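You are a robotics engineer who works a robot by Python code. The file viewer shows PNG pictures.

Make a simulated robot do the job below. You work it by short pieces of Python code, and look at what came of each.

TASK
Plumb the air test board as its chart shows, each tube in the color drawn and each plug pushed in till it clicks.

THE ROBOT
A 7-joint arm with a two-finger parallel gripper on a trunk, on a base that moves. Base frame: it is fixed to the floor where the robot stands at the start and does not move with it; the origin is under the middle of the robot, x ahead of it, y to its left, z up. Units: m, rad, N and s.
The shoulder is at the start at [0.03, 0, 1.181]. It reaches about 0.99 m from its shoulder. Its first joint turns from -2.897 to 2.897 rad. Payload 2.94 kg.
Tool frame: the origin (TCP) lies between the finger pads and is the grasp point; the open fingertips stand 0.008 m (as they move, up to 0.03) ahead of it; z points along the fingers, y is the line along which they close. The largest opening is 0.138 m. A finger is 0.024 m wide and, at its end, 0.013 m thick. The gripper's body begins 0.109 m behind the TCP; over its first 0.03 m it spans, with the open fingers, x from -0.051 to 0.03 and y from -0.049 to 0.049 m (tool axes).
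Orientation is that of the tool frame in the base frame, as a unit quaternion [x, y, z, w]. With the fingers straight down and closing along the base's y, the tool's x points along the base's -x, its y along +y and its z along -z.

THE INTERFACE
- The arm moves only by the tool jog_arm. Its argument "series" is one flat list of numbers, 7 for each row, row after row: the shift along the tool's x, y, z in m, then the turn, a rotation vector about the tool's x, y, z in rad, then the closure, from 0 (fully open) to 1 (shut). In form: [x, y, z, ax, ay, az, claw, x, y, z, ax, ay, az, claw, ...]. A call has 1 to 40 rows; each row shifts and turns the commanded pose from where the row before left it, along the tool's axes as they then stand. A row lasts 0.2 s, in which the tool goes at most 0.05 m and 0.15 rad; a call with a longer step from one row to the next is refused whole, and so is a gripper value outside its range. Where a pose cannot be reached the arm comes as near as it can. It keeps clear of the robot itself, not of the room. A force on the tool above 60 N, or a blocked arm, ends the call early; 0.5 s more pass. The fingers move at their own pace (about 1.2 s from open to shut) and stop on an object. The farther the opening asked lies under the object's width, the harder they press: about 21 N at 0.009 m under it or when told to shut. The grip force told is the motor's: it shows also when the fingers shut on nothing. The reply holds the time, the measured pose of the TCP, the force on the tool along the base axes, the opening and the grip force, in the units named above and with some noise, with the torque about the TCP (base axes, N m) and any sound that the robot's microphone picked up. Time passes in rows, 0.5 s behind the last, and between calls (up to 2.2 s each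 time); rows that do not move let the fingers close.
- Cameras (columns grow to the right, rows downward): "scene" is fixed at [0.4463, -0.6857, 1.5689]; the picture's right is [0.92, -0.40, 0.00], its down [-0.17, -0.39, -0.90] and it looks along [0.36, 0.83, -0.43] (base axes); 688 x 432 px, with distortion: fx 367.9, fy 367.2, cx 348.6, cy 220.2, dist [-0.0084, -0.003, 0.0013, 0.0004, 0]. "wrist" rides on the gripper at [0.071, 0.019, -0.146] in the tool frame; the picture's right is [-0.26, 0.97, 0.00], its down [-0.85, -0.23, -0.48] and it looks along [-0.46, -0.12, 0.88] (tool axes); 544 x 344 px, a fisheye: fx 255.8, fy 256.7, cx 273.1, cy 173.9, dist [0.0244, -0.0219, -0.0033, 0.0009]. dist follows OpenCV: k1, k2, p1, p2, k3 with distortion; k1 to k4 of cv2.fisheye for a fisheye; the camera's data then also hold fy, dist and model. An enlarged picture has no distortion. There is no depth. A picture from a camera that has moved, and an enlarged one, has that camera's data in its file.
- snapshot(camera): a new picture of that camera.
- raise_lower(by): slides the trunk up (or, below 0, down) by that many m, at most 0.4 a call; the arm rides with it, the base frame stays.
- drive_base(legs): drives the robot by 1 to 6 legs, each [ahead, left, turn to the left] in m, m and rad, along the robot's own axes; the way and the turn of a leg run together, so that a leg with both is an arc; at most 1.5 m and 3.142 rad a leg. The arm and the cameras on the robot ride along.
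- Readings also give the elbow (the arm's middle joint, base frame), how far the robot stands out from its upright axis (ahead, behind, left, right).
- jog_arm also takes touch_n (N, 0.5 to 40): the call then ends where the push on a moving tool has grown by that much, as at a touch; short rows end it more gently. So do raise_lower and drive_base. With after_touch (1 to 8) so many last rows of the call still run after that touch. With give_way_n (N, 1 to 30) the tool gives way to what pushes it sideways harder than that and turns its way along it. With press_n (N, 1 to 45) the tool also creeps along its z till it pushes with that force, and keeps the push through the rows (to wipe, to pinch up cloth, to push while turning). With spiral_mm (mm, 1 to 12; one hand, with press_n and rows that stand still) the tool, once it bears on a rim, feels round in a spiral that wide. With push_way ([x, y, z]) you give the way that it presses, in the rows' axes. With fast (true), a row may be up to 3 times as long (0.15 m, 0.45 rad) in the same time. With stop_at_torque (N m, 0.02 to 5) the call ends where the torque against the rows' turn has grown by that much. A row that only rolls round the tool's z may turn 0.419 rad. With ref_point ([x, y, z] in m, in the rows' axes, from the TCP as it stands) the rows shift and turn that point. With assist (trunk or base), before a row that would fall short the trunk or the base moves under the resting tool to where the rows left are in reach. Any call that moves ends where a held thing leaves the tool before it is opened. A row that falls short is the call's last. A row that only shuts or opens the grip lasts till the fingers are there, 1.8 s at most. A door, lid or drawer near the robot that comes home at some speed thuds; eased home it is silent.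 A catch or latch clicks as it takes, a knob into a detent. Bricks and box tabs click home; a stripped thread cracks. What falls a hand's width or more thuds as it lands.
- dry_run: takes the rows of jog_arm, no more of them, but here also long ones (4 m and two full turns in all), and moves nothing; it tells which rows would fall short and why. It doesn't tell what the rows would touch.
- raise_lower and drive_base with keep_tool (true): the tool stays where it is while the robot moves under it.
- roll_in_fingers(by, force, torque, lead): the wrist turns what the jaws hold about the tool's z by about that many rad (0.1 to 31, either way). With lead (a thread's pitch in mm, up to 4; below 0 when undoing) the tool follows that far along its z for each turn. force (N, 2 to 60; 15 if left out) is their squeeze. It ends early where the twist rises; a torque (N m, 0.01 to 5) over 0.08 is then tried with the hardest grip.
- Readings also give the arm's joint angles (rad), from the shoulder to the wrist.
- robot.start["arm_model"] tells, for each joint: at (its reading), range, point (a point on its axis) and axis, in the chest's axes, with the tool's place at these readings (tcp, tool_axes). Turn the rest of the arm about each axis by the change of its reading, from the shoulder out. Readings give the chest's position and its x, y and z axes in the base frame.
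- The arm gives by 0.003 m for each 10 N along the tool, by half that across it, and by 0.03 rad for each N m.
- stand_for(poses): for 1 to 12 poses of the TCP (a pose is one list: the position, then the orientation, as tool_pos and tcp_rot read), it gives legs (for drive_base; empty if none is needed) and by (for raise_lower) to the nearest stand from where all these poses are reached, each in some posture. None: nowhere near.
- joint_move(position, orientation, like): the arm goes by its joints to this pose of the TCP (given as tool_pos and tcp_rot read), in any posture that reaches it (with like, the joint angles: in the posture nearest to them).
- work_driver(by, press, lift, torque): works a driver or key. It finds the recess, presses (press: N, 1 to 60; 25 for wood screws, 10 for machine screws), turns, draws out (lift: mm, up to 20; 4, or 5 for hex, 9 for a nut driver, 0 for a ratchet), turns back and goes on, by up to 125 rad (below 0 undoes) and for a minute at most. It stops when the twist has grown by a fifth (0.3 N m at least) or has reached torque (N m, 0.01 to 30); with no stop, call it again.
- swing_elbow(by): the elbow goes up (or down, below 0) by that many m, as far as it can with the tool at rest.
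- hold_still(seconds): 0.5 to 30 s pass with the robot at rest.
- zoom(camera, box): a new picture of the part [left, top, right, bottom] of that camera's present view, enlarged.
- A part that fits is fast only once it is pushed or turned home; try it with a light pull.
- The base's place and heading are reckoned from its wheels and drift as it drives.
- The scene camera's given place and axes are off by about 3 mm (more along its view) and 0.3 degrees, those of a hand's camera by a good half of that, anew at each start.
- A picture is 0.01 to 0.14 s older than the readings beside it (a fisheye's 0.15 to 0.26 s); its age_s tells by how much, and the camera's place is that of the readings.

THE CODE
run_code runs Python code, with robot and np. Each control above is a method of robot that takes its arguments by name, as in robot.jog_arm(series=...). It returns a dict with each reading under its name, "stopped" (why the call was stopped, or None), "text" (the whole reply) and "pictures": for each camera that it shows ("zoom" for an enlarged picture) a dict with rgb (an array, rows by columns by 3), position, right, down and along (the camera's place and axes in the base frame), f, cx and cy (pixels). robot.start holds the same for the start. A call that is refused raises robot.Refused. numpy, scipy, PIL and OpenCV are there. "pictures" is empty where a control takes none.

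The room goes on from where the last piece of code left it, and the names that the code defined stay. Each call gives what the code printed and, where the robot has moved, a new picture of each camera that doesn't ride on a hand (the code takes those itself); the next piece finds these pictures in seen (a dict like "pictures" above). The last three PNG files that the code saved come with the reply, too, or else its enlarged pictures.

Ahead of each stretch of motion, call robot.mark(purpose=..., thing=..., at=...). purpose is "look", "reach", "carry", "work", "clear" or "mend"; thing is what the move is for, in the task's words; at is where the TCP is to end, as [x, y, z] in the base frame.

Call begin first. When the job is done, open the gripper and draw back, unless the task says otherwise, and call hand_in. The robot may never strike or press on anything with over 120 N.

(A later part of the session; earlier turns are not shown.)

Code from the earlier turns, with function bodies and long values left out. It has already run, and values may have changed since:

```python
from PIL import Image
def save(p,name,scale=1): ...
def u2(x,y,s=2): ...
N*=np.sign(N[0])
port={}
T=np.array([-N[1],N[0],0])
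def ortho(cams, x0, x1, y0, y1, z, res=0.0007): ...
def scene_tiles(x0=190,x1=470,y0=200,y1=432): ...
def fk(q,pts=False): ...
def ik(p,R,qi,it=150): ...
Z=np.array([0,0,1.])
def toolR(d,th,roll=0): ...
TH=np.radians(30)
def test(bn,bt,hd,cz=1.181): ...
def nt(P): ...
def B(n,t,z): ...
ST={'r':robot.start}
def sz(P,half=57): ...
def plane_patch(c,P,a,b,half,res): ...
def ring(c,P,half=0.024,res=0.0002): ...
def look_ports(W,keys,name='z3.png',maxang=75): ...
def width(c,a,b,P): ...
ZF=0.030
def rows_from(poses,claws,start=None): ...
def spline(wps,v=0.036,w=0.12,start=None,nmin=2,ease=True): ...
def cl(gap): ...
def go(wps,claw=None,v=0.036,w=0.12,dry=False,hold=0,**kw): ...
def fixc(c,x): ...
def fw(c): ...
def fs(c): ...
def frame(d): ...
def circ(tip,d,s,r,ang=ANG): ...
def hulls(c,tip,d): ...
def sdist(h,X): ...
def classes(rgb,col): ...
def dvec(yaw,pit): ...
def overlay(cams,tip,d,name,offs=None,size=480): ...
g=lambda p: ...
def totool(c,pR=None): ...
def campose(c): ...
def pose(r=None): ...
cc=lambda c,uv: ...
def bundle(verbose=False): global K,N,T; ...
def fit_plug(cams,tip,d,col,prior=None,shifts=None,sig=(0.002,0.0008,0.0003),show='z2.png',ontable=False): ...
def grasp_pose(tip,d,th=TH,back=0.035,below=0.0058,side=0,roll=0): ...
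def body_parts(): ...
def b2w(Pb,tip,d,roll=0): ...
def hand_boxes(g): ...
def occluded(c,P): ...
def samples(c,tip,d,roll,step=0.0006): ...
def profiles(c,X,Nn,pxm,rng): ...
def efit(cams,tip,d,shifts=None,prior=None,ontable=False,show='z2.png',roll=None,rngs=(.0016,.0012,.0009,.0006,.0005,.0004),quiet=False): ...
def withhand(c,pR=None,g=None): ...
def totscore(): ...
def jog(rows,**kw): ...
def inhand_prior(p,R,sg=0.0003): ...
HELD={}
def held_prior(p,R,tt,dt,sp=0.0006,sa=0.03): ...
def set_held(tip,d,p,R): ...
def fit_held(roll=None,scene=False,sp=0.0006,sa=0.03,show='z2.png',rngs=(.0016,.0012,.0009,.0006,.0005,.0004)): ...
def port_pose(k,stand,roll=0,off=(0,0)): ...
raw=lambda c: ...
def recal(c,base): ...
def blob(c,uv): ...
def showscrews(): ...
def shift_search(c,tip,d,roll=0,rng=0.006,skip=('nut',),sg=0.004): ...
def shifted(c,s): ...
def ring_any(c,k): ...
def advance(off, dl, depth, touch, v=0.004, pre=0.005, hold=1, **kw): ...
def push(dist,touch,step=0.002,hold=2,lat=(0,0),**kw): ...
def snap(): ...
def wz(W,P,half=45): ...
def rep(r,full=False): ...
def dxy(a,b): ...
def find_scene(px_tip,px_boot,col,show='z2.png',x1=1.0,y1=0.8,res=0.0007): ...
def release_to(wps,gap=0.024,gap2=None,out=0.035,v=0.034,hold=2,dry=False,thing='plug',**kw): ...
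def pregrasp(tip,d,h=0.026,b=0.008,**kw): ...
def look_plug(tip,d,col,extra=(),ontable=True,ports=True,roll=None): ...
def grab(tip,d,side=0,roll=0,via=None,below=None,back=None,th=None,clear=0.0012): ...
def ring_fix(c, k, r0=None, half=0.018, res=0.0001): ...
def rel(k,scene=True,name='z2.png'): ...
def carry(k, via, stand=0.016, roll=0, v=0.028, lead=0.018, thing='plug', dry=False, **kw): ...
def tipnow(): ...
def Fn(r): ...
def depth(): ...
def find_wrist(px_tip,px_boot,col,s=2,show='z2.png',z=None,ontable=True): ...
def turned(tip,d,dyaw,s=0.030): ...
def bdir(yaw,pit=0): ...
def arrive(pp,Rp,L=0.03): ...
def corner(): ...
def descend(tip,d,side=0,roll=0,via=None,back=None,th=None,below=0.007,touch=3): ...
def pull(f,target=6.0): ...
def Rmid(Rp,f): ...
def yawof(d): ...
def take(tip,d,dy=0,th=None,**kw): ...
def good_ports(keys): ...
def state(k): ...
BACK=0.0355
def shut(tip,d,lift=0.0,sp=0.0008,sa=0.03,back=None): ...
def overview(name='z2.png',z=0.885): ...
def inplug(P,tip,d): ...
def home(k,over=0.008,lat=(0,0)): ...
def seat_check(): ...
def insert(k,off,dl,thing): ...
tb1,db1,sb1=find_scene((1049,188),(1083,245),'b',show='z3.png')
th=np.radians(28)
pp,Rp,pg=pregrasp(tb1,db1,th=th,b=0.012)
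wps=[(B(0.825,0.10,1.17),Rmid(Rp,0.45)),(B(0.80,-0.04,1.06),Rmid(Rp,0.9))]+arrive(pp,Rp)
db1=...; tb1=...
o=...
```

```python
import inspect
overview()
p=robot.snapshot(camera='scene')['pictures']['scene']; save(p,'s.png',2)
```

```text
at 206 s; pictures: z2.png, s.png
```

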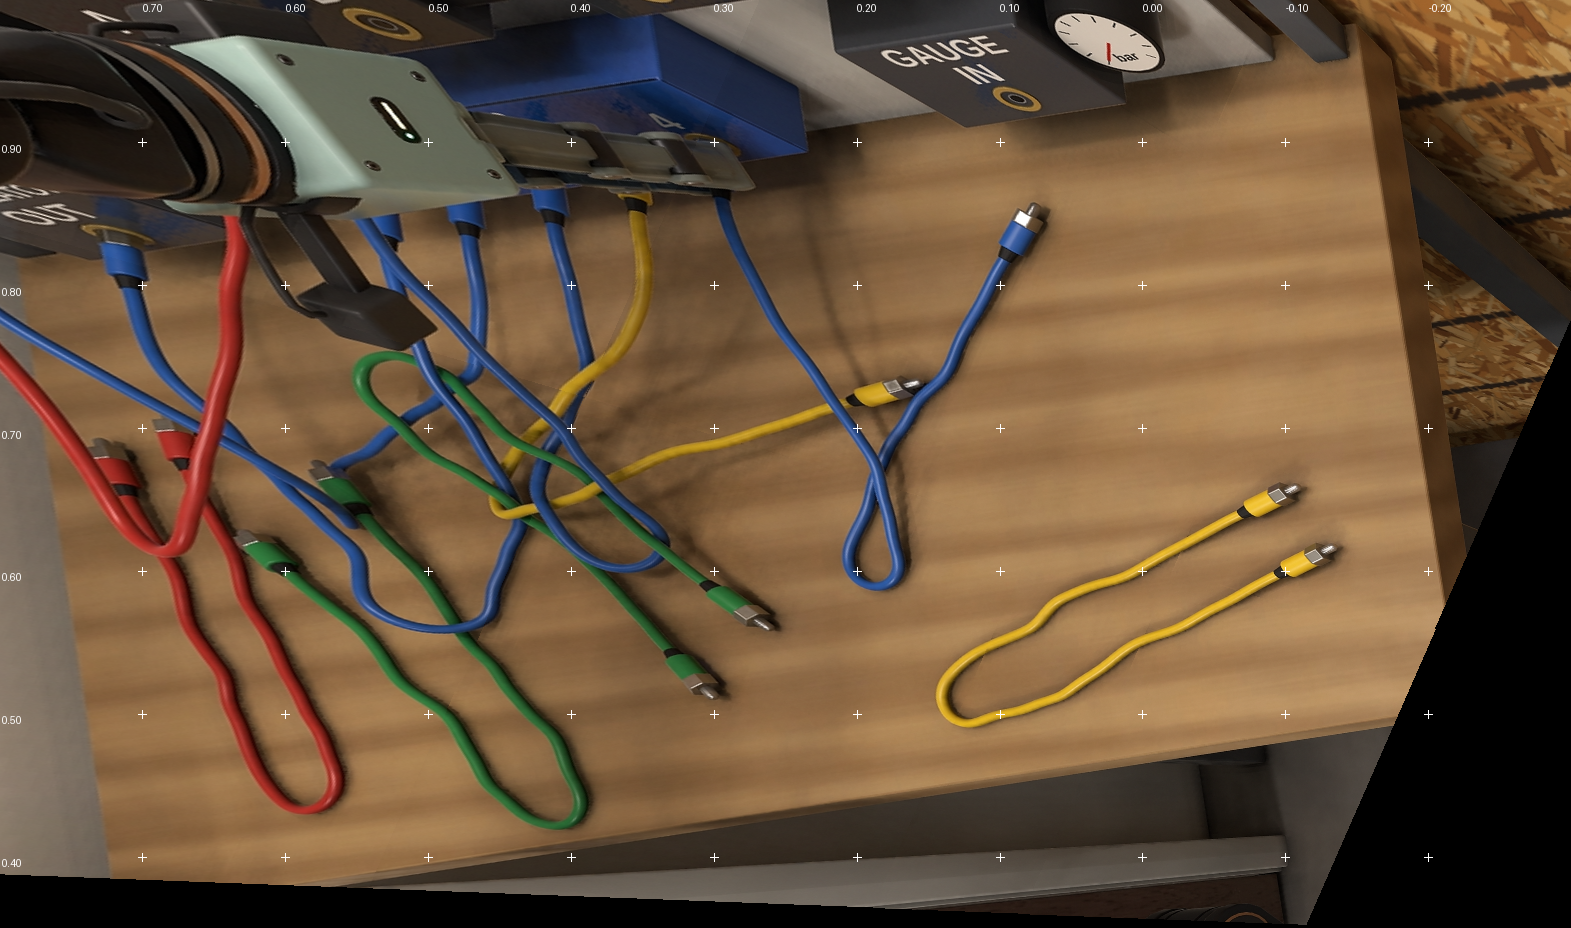

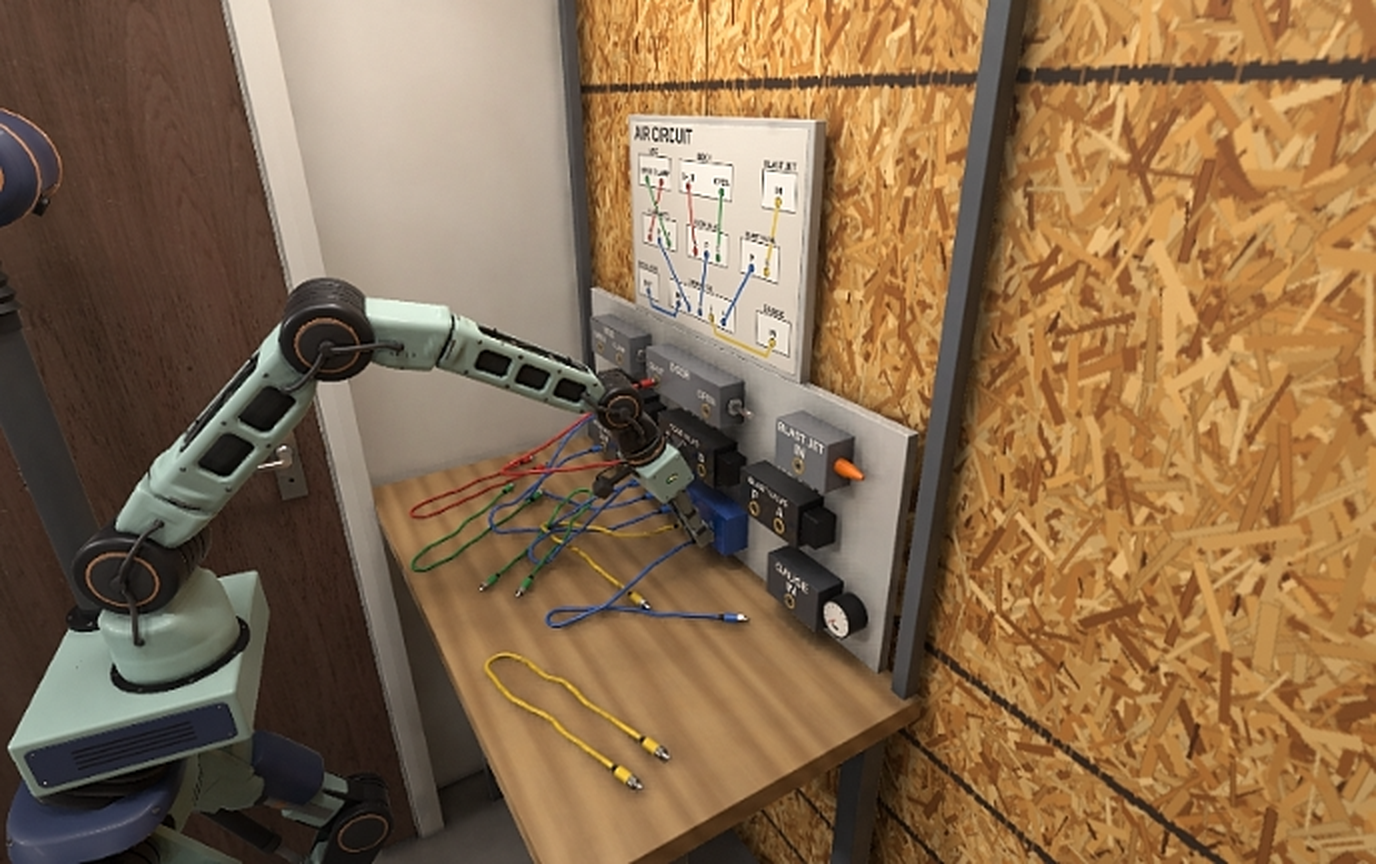

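```python
print(TH,BACK,ZF)
tip,d,cam=find_scene((920,383),(848,401),'y')
print(tip,nt(tip),yawof(d))
save(sz(tip-d*0.03,70),'z3.png',1.5)
W=robot.snapshot(camera='wrist')['pictures']['wrist']; save(W,'z1.png',2)
```

```text
0.5235987755982988 0.0355 0.03
tip [0.7324 0.1559 0.8851] nt [0.7474 0.0455 0.8851] yaw(board) -80.8 pitch -2.0 low 0.8790 sd [0.6 1.2 0.8] [2.5 1.5] ex [-0.   -0.   -0.05] cost 1
tip nt [0.7481 0.0455 0.8845] yaw -78.8 pitch -4.5 roll 21 low 0.8790 sd [0.3 0.9 0.6] [0.7 0.8] sh [-0. -0.] score 159/270
[0.7331 0.156  0.8845] [0.7481 0.0455 0.8845] -78.75090168110077
at 206 s; pictures: z2.png, z3.png, z1.png
```

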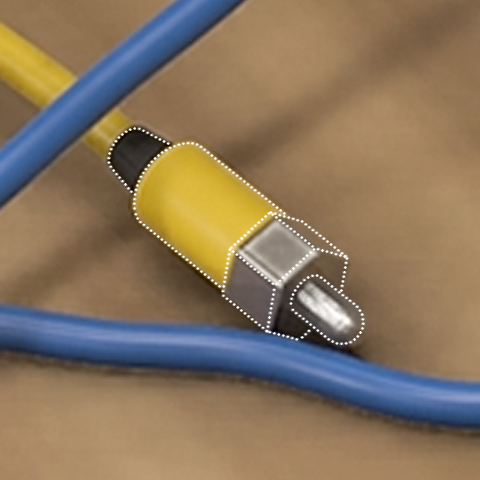

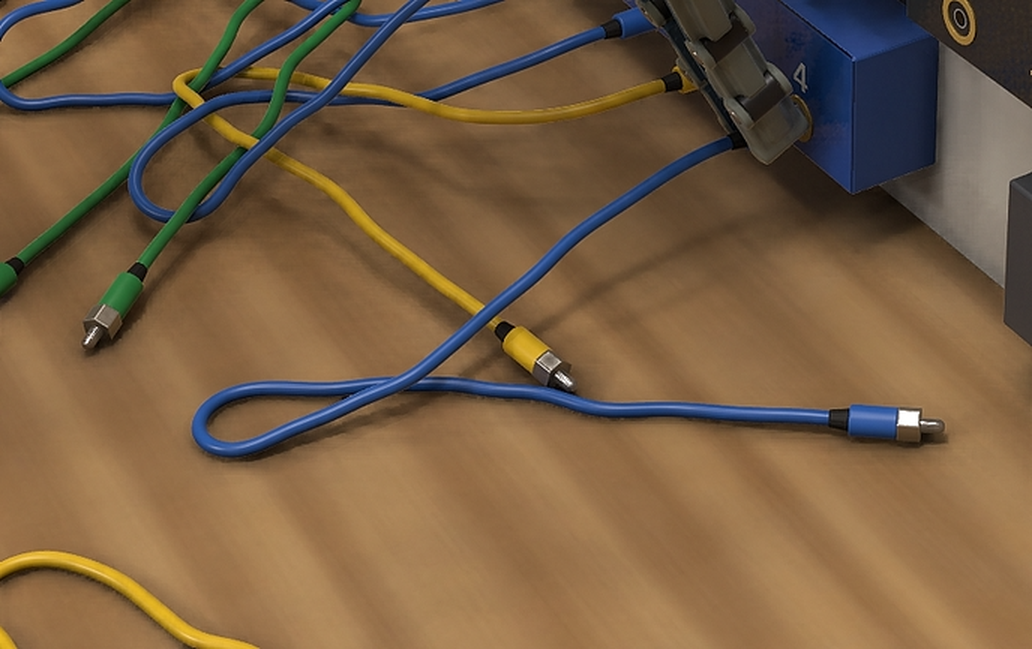

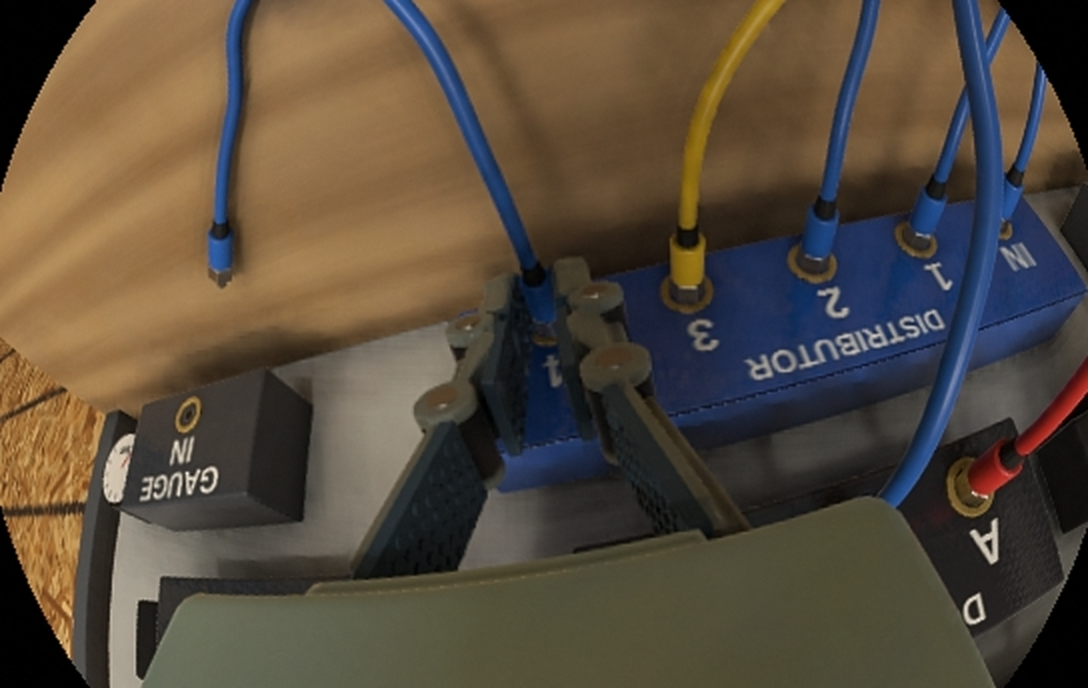

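```python
th=np.radians(25); dy=10
tv,dv=turned(tip,d,dy); pp,Rp,pg=pregrasp(tv,dv,th=th,b=-0.014,h=0.040)
print(nt(pp),nt(pg))
robot.mark(purpose='reach',thing='loose plug of the yellow tube from distributor 3',at=[float(a) for a in pg])
r=release_to([(B(0.79,0.075,1.0),Rmid(Rp,0.5))]+arrive(pp,Rp,0.025),gap2=0.027)
if r is not None: tip,d=look_plug(tip,d,'y',[cam])
```

```text
[0.7455 0.0667 0.9538] [0.7404 0.0797 0.9138]
t 210.5 nt [0.7415 0.0653 0.9543] dr [-0.5 -1.3  0.1] F [ 0.3 -0.2 -0. ] gap 0.0274 gf 0.0 q [-0.21  0.59 -0.27  1.56 -0.21  0.85  1.16] elb [0.41 0.23 1.36]
tip [0.7318 0.1543 0.8832] nt [0.7466 0.0441 0.8832] yaw(board) -76.9 pitch -11.3 low 0.8787 sd [0.3 0.6 0.7] [1.1 1.8] ex [-0.01 -0.01 -0.18  1.13  0.28 -0.13] cost 5
tip nt [0.7467 0.0437 0.8841] yaw -76.8 pitch -7.3 roll 15 low 0.8791 sd [0.2 0.4 0.6] [0.2 0.5] sh [-0.  -0.  -0.1 -1.5] score 352/517
at 210 s; pictures: scene, z1.png, z2.png
```

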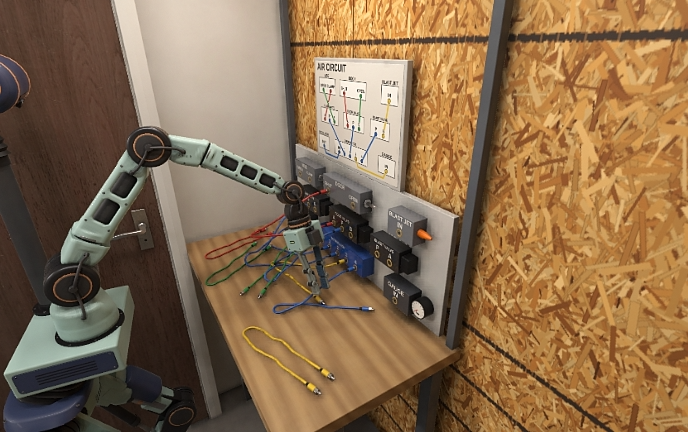

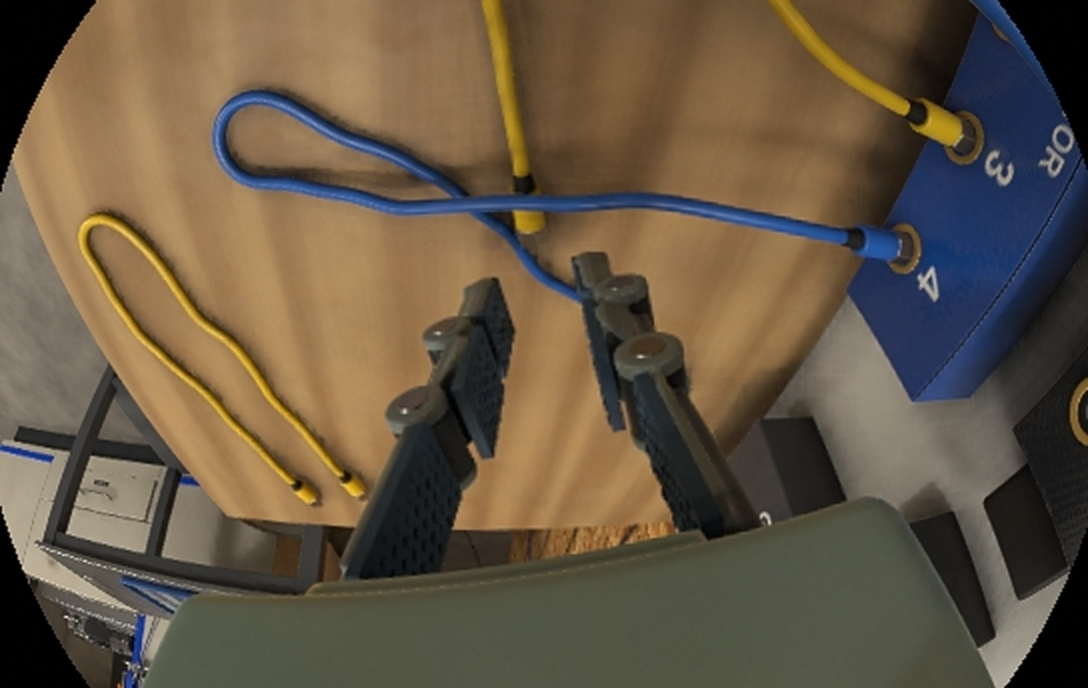

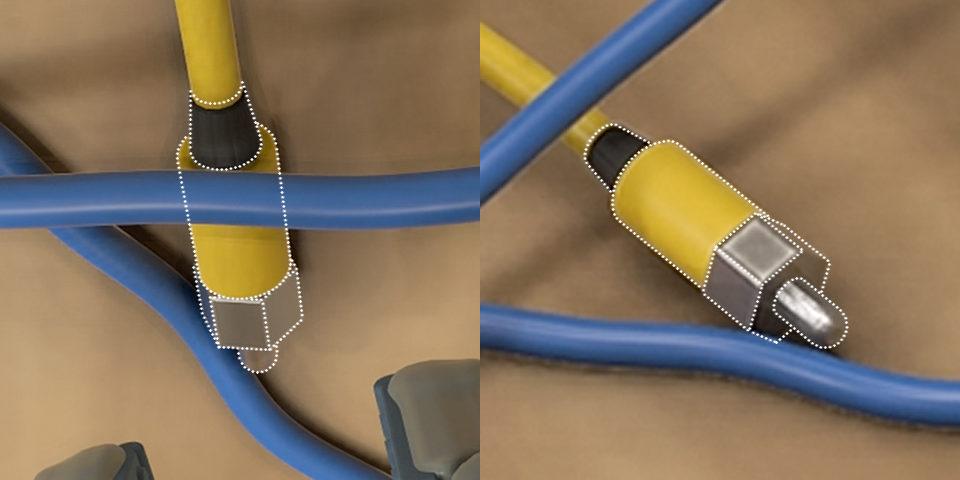

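```python
dh=np.r_[d[:2],0]/np.linalg.norm(d[:2]); dy=4
tv,dv=turned(tip,d,dy)
r,e=descend(tv,dv,th=np.radians(23),side=0.0035,via=[dh*0.013+Z*0.017,dh*0.008+Z*0.0065])
print(e)
save(ST['W'],'z1.png',2); save(wz(ST['W'],tip-d*.03,45),'z2.png',1.5); save(sz(tip-d*0.03,40),'z3.png',1.5)
```

```text
t 213.2 nt [0.7438 0.0766 0.9145] dr [2.5 0.7 0.7] F [-0.1 -0.4  0.3] gap 0.0274 gf 0.1 q [-0.18  0.66 -0.24  1.53 -0.13  0.84  1.18] elb [0.42 0.22 1.35]
corner z 0.8824 err [ 0.5 -1.3  0.6]
0.0006863798390708276
at 213 s; pictures: scene, z1.png, z2.png, z3.png
```

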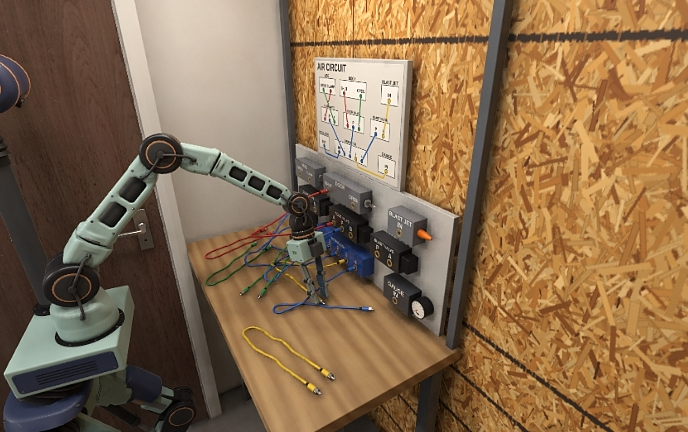

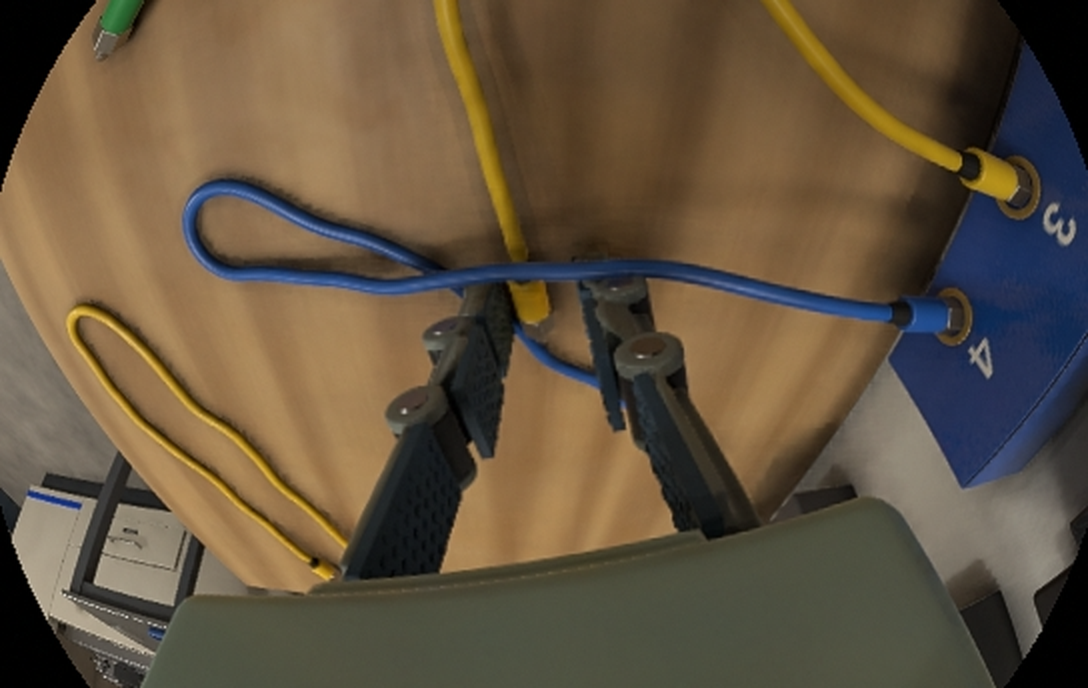

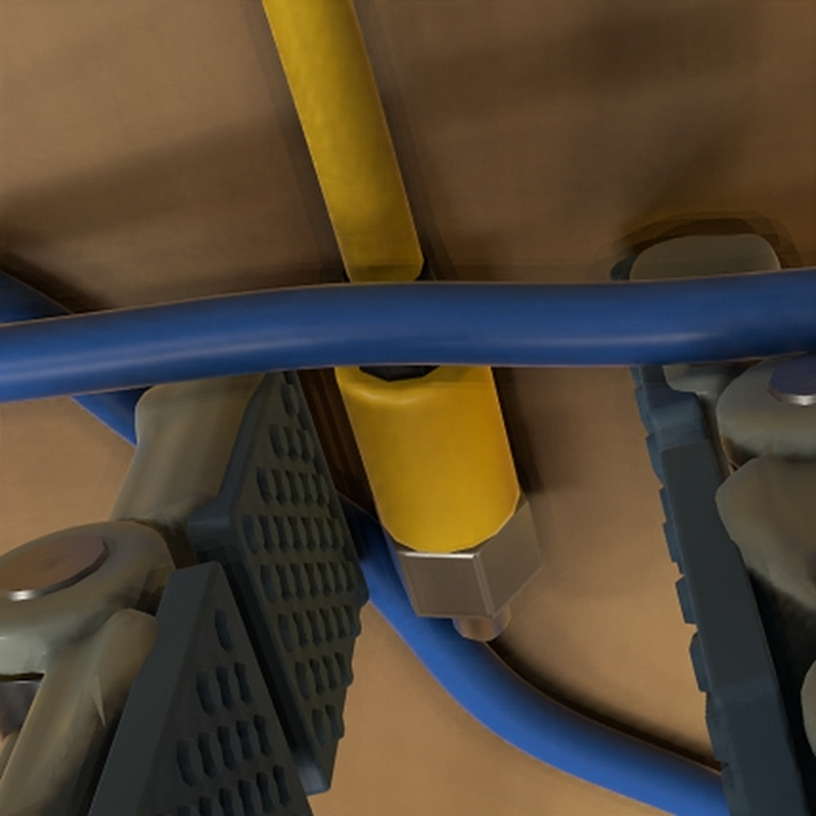

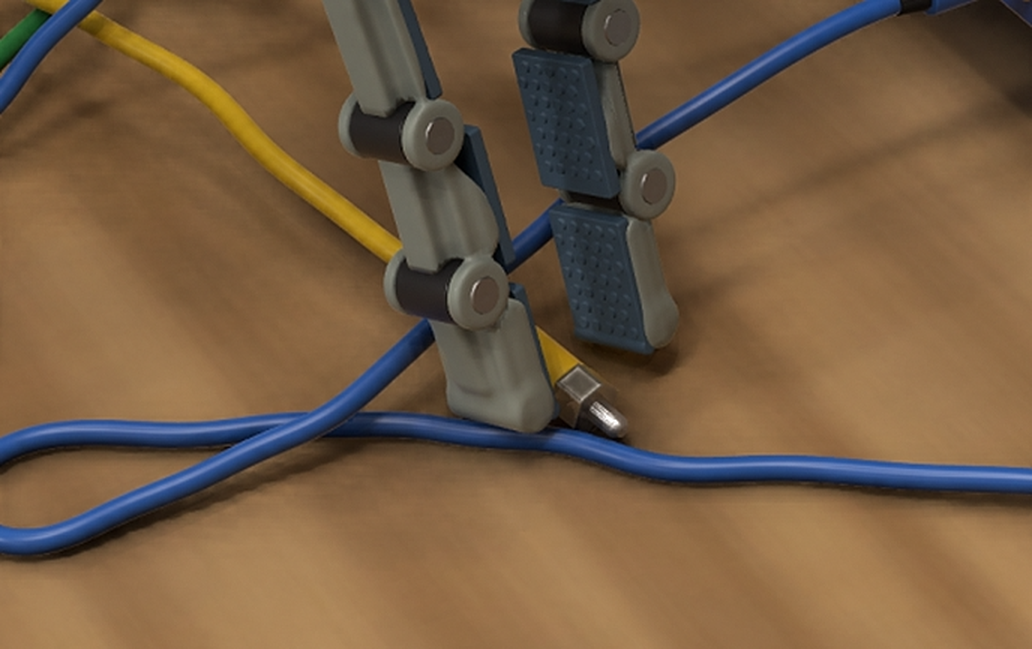

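```python
r=shut(tv,dv,sp=0.0025)
print({k:nt(port[k]).round(3) for k in ['RO','MI','M1','M2','M3','M4','GI']})
if 0.011<r['finger_gap']<0.0148:
    t_=tipnow(); pi_,Ri=port_pose('GI',0.016)
    robot.mark(purpose='carry',thing='yellow plug to gauge IN',at=[float(a) for a in pi_])
    R0=pose()[1]; R1=Rmid(Ri,0.05); R2=Rmid(Ri,0.45)
    r=go([(t_+Z*0.010+dh*0.006-R0@HELD['t'],R0),(t_+Z*0.022+dh*0.04-R1@HELD['t'],R1),(B(0.795,-0.055,0.928)-R2@HELD['t'],R2)],claw=1.0,v=0.022,hold=2)
    overview(); save(ST['W'],'z1.png',2)
```

```text
axial err -0.2
t 213.9 nt [0.7438 0.0772 0.9127] dr [ 0.9  0.4 -0.7] F [ 0.5 -0.3  0.5] gap 0.0137 gf 21.2 q [-0.18  0.66 -0.24  1.53 -0.13  0.84  1.18] elb [0.43 0.22 1.35]
held tip [-23.8  -5.2  36.5] ang 23.2 side -0.3
tip nt [0.7534 0.0455 0.8831] yaw -73.5 pitch -8.1 roll 18 low 0.8782 sd [0.3 1.1 1.3] [0.4 0.8] sh [ 0. -0.] score 92/139
held tip [-23.8  -0.4  37.6] ang 24.0 side -0.9
back 35.8 below 7.7
{'RO': array([0.891, 0.491, 0.933]), 'MI': array([0.891, 0.321, 0.933]), 'M1': array([0.891, 0.265, 0.933]), 'M2': array([0.891, 0.21 , 0.933]), 'M3': array([0.891, 0.155, 0.933]), 'M4': array([0.891, 0.1  , 0.933]), 'GI': array([ 0.891, -0.1  ,  0.933])}
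t 216.6 nt [ 0.7679 -0.0325  0.9562] dr [ 1.8 -0.4  3.5] F [-0.4  2.1 -0.8] gap 0.0137 gf 21.0 q [ 0.21  0.62 -0.02  1.47 -0.1   0.73  0.38] elb [0.4  0.14 1.35]
at 217 s; pictures: scene, z2.png, z1.png
```

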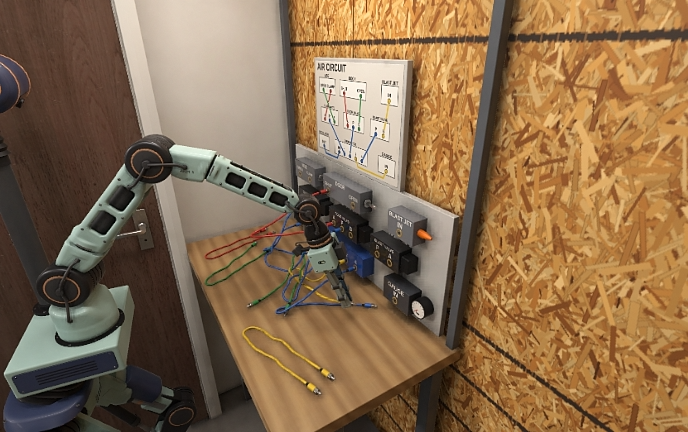

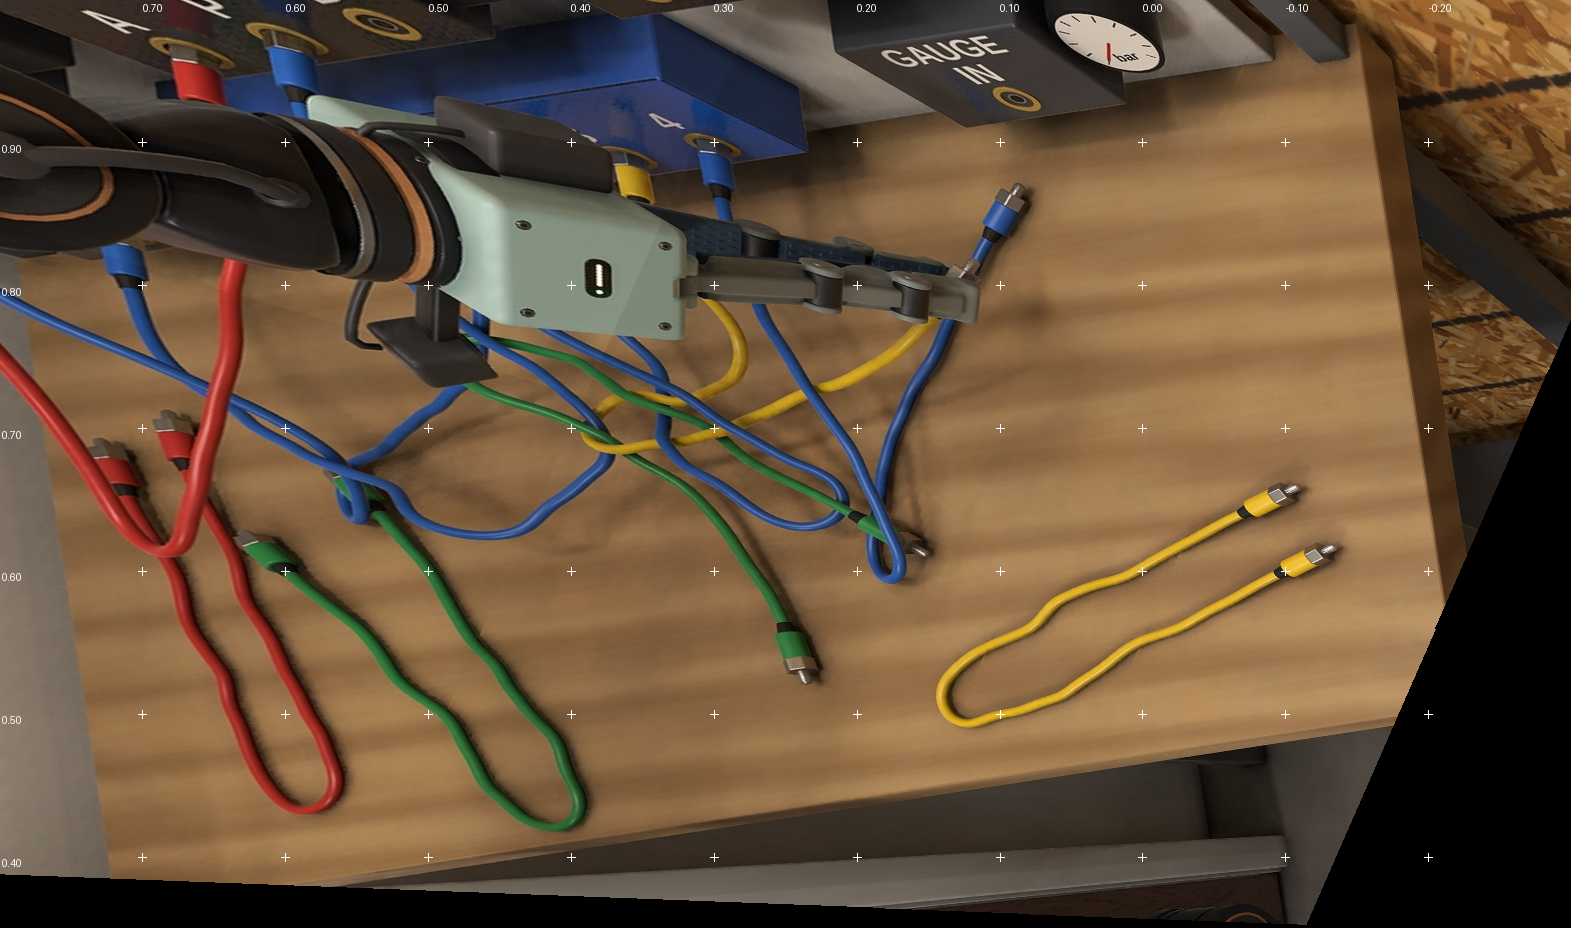

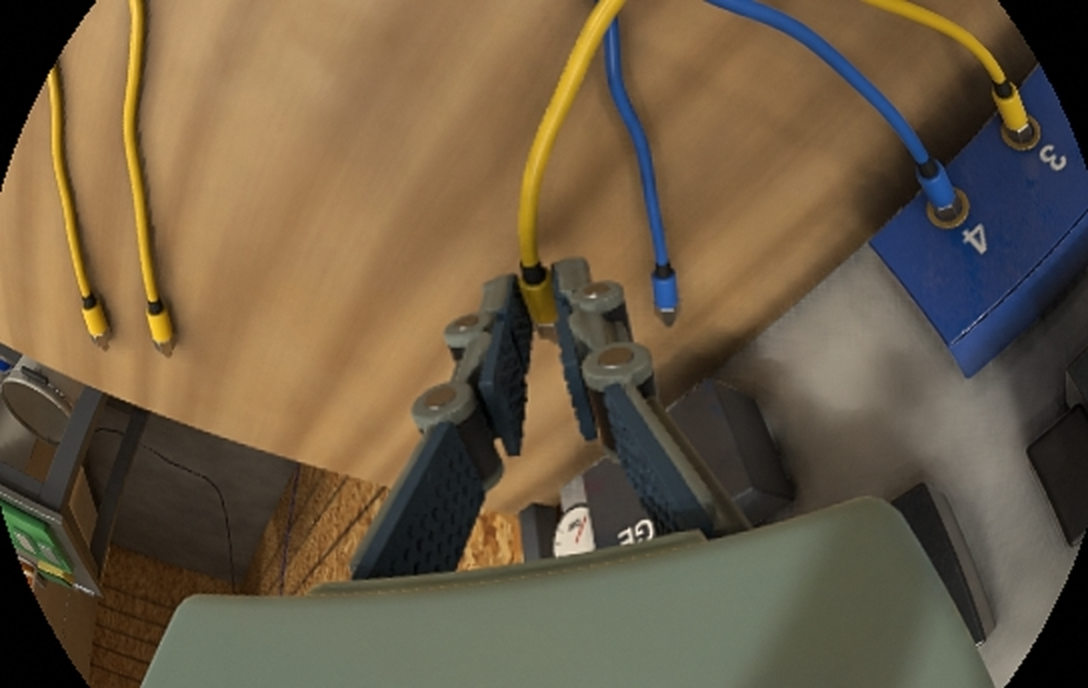

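```python
r=carry('GI',[],v=0.012,lead=0.016,thing='yellow plug to gauge IN',touch_n=9)
overview('z4.png')
o=rel('GI')
Image.open('z4.png').save('z1.png')
```

```text
t 222.1 nt [ 0.8388 -0.0987  0.958 ] dr [-0.4  0.2 -0. ] F [-1.5  4.9  0.2] gap 0.0137 gf 20.8 q [ 0.54  0.9   0.32  1.   -0.04  0.9  -0.53] elb [0.42 0.04 1.28]
scene lock [-1.7 -1.7] 0.92
tip nt [ 0.8755 -0.0988  0.9331] yaw -1.2 pitch 0.1 roll 23 low 0.9268 sd [0.5 0.2 0.5] [0.6 0.9] sh [ 0.  -0.   0.9 -0.1] score 130/175
held tip [-23.5  -0.8  37.7] ang 23.8 side -2.0
map: tip-port [-15.5   1.2  -0.4]
wrist: tip-port [-15.5   0.8  -0. ] ring r 0.00881 n 56
two views: tip-port [-15.5   0.8   0.3] [0.0004, 0.0004] [0.0001, 0.0001] tip moved [0.2 0.1 0.3] port moved [ 0.2  0.4 -0.4]
at 222 s; pictures: scene, z2.png, z3.png, z1.png
```

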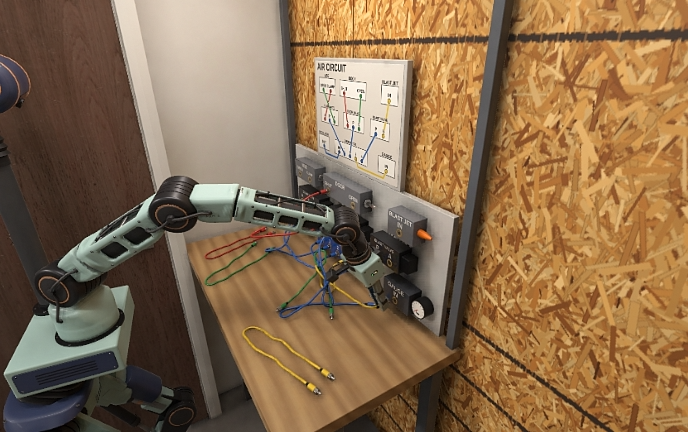

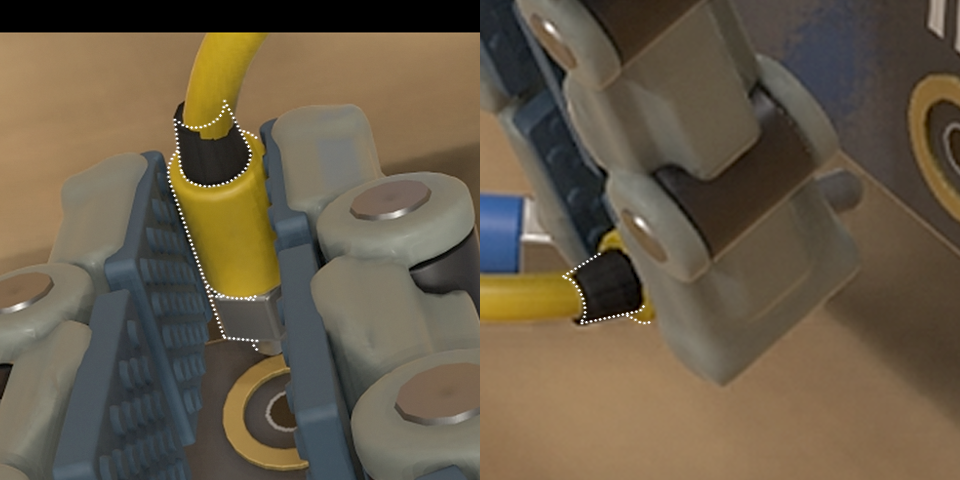

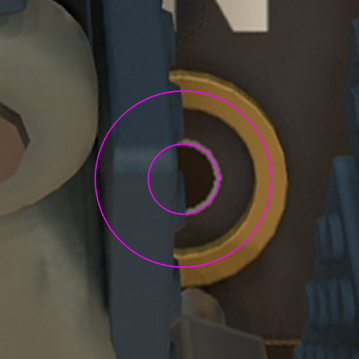

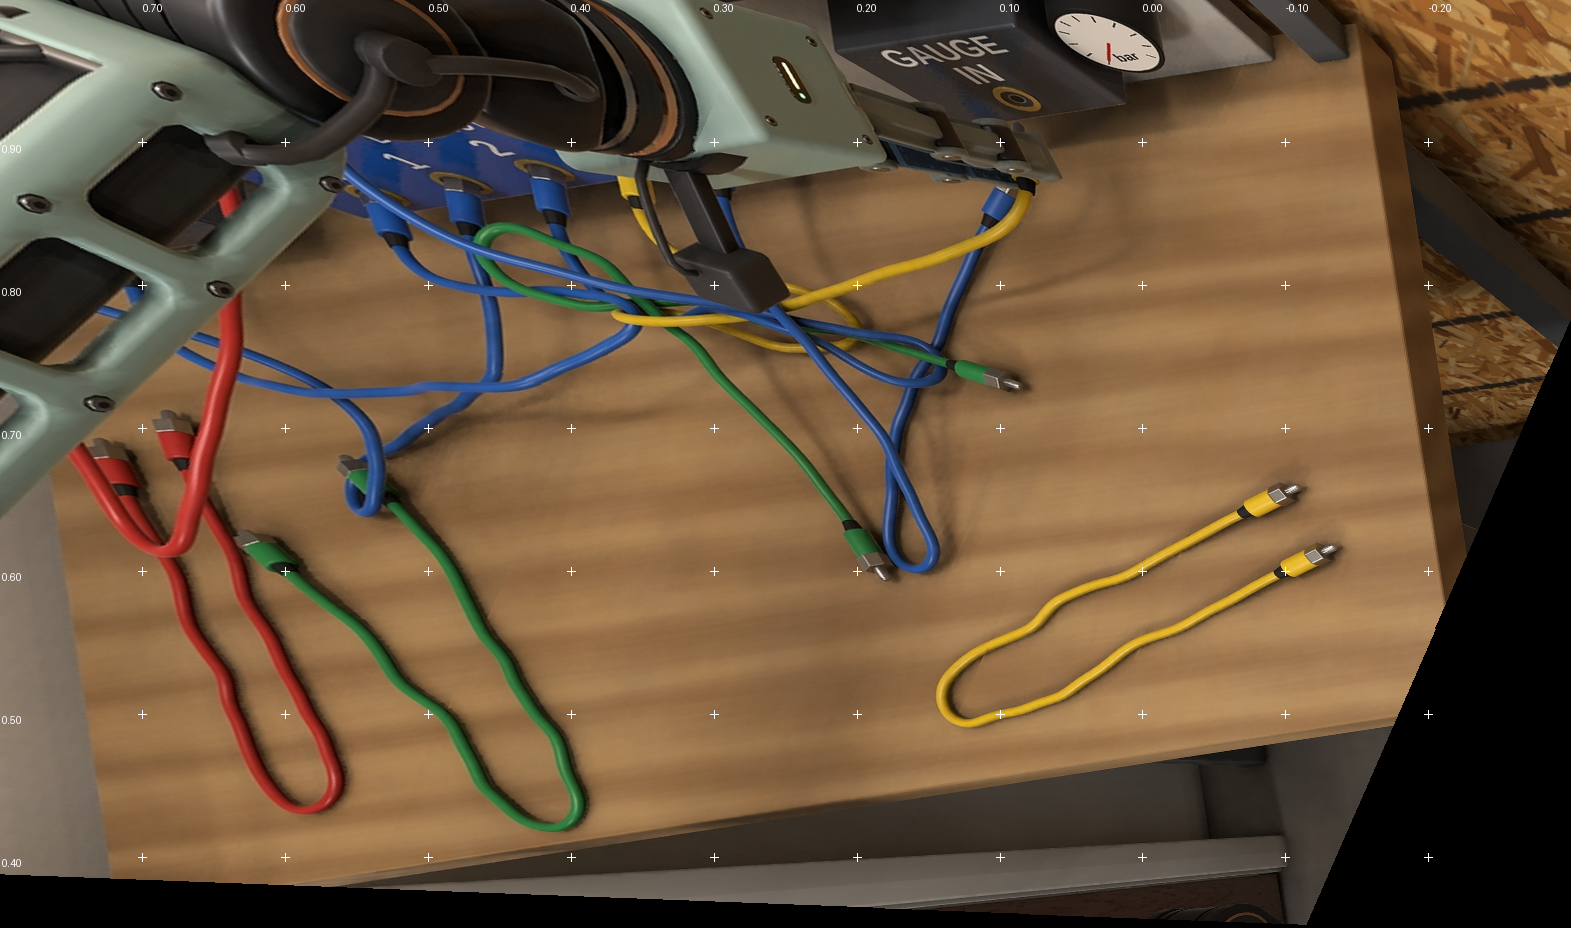

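```python
ok=insert('GI',np.array([-0.0155,0.0010,0.0002]),o['d'],'yellow plug into gauge IN')
print(ok)
save(sz(B(0.76,0.12,0.92),75),'z2.png',1.6)
```

```text
t 224.9 nt [ 0.8584 -0.0999  0.9569] dr [-0.9  2.2 -0.1] F [-0.9  3.4 -0.8] gap 0.0137 gf 21.0 q [ 0.5   0.98  0.31  0.85 -0.05  0.98 -0.53] elb [0.44 0.04 1.25]
   > stopped in row 8: the force on the tool changed by as much as was asked; the commanded pose now lies on the ro
tip-port [ 4.   0.3 -1.1] moment [ 0.0811  0.0687 -0.2   ]
seated: pitch -0.2 yaw -0.6 score 96 tip-P0 [ 4.   0.2 -1.1]
t 226.4 nt [ 0.8663 -0.1     0.9581] dr [1.  0.1 1.7] F [-14.7   7.5   1.2] gap 0.0137 gf 21.5 q [ 0.48  1.04  0.3   0.74 -0.06  1.05 -0.52] elb [0.45 0.04 1.24]
   > heard: snap
tip-port [11.5  0.4 -0.5]
t 227.3 nt [ 0.8658 -0.1012  0.9572] dr [ 1.  -0.6  1.7] F [ 4.2  4.  -1.1] gap 0.0137 gf 21.2 q [ 0.49  1.    0.31  0.81 -0.05  0.99 -0.53] elb [0.44 0.04 1.25]
tip-port [11.5 -0.9 -0.6]
done GI (0.011501352563365382, 4.241071254644313)
True
at 227 s; pictures: scene, z3.png, z2.png
```

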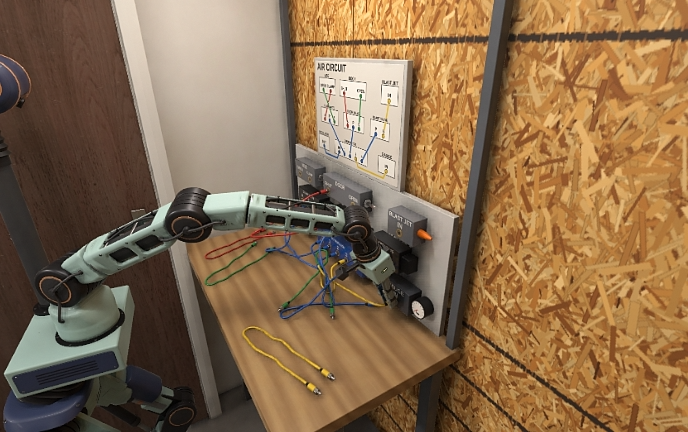

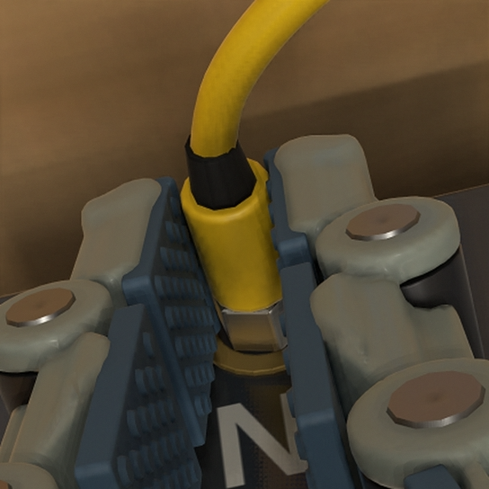

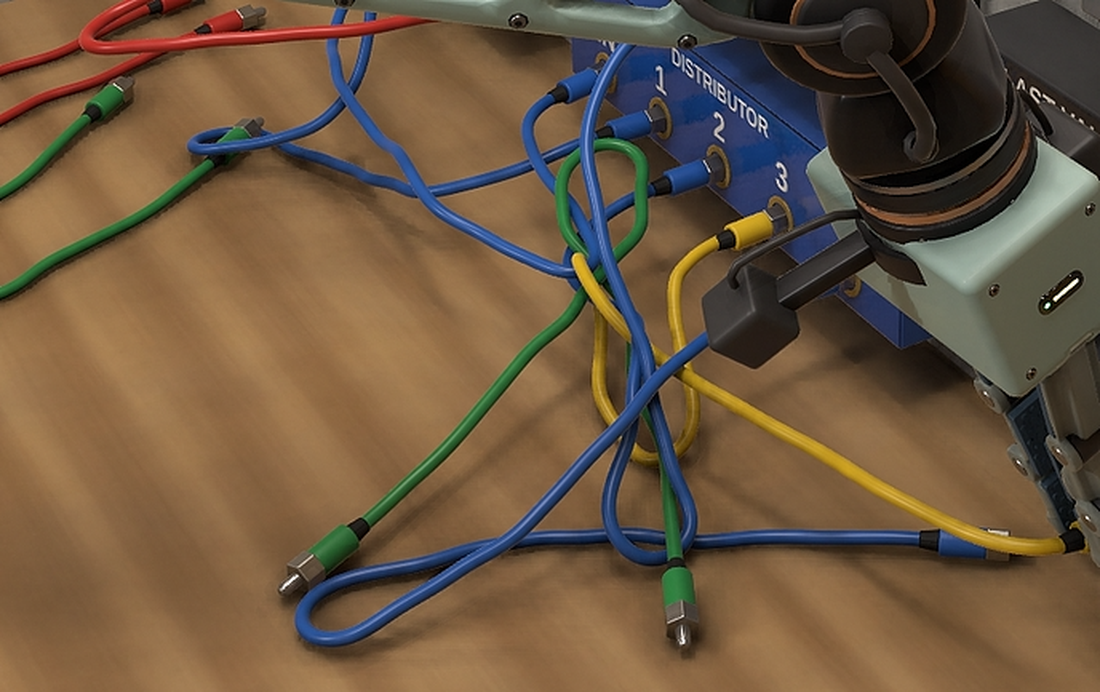

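```python
overview('z1.png')
save(ST['W'],'z3.png',2)
tip,d,cam=find_scene((1015,172),(987,224),'b')
```

```text
tip [0.8767 0.0764 0.8853] nt [ 0.8783 -0.0545  0.8853] yaw(board) -49.2 pitch -1.0 low 0.8790 sd [0.7 1.1 0.8] [3.  1.6] ex [ 0.    0.   -0.44] cost 14
tip nt [ 0.8786 -0.0548  0.8848] yaw -50.1 pitch -2.3 roll 3 low 0.8790 sd [0.5 0.8 0.7] [1.6 1.2] sh [-0. -0.] score 108/288
at 227 s; pictures: z1.png, z3.png, z2.png
```

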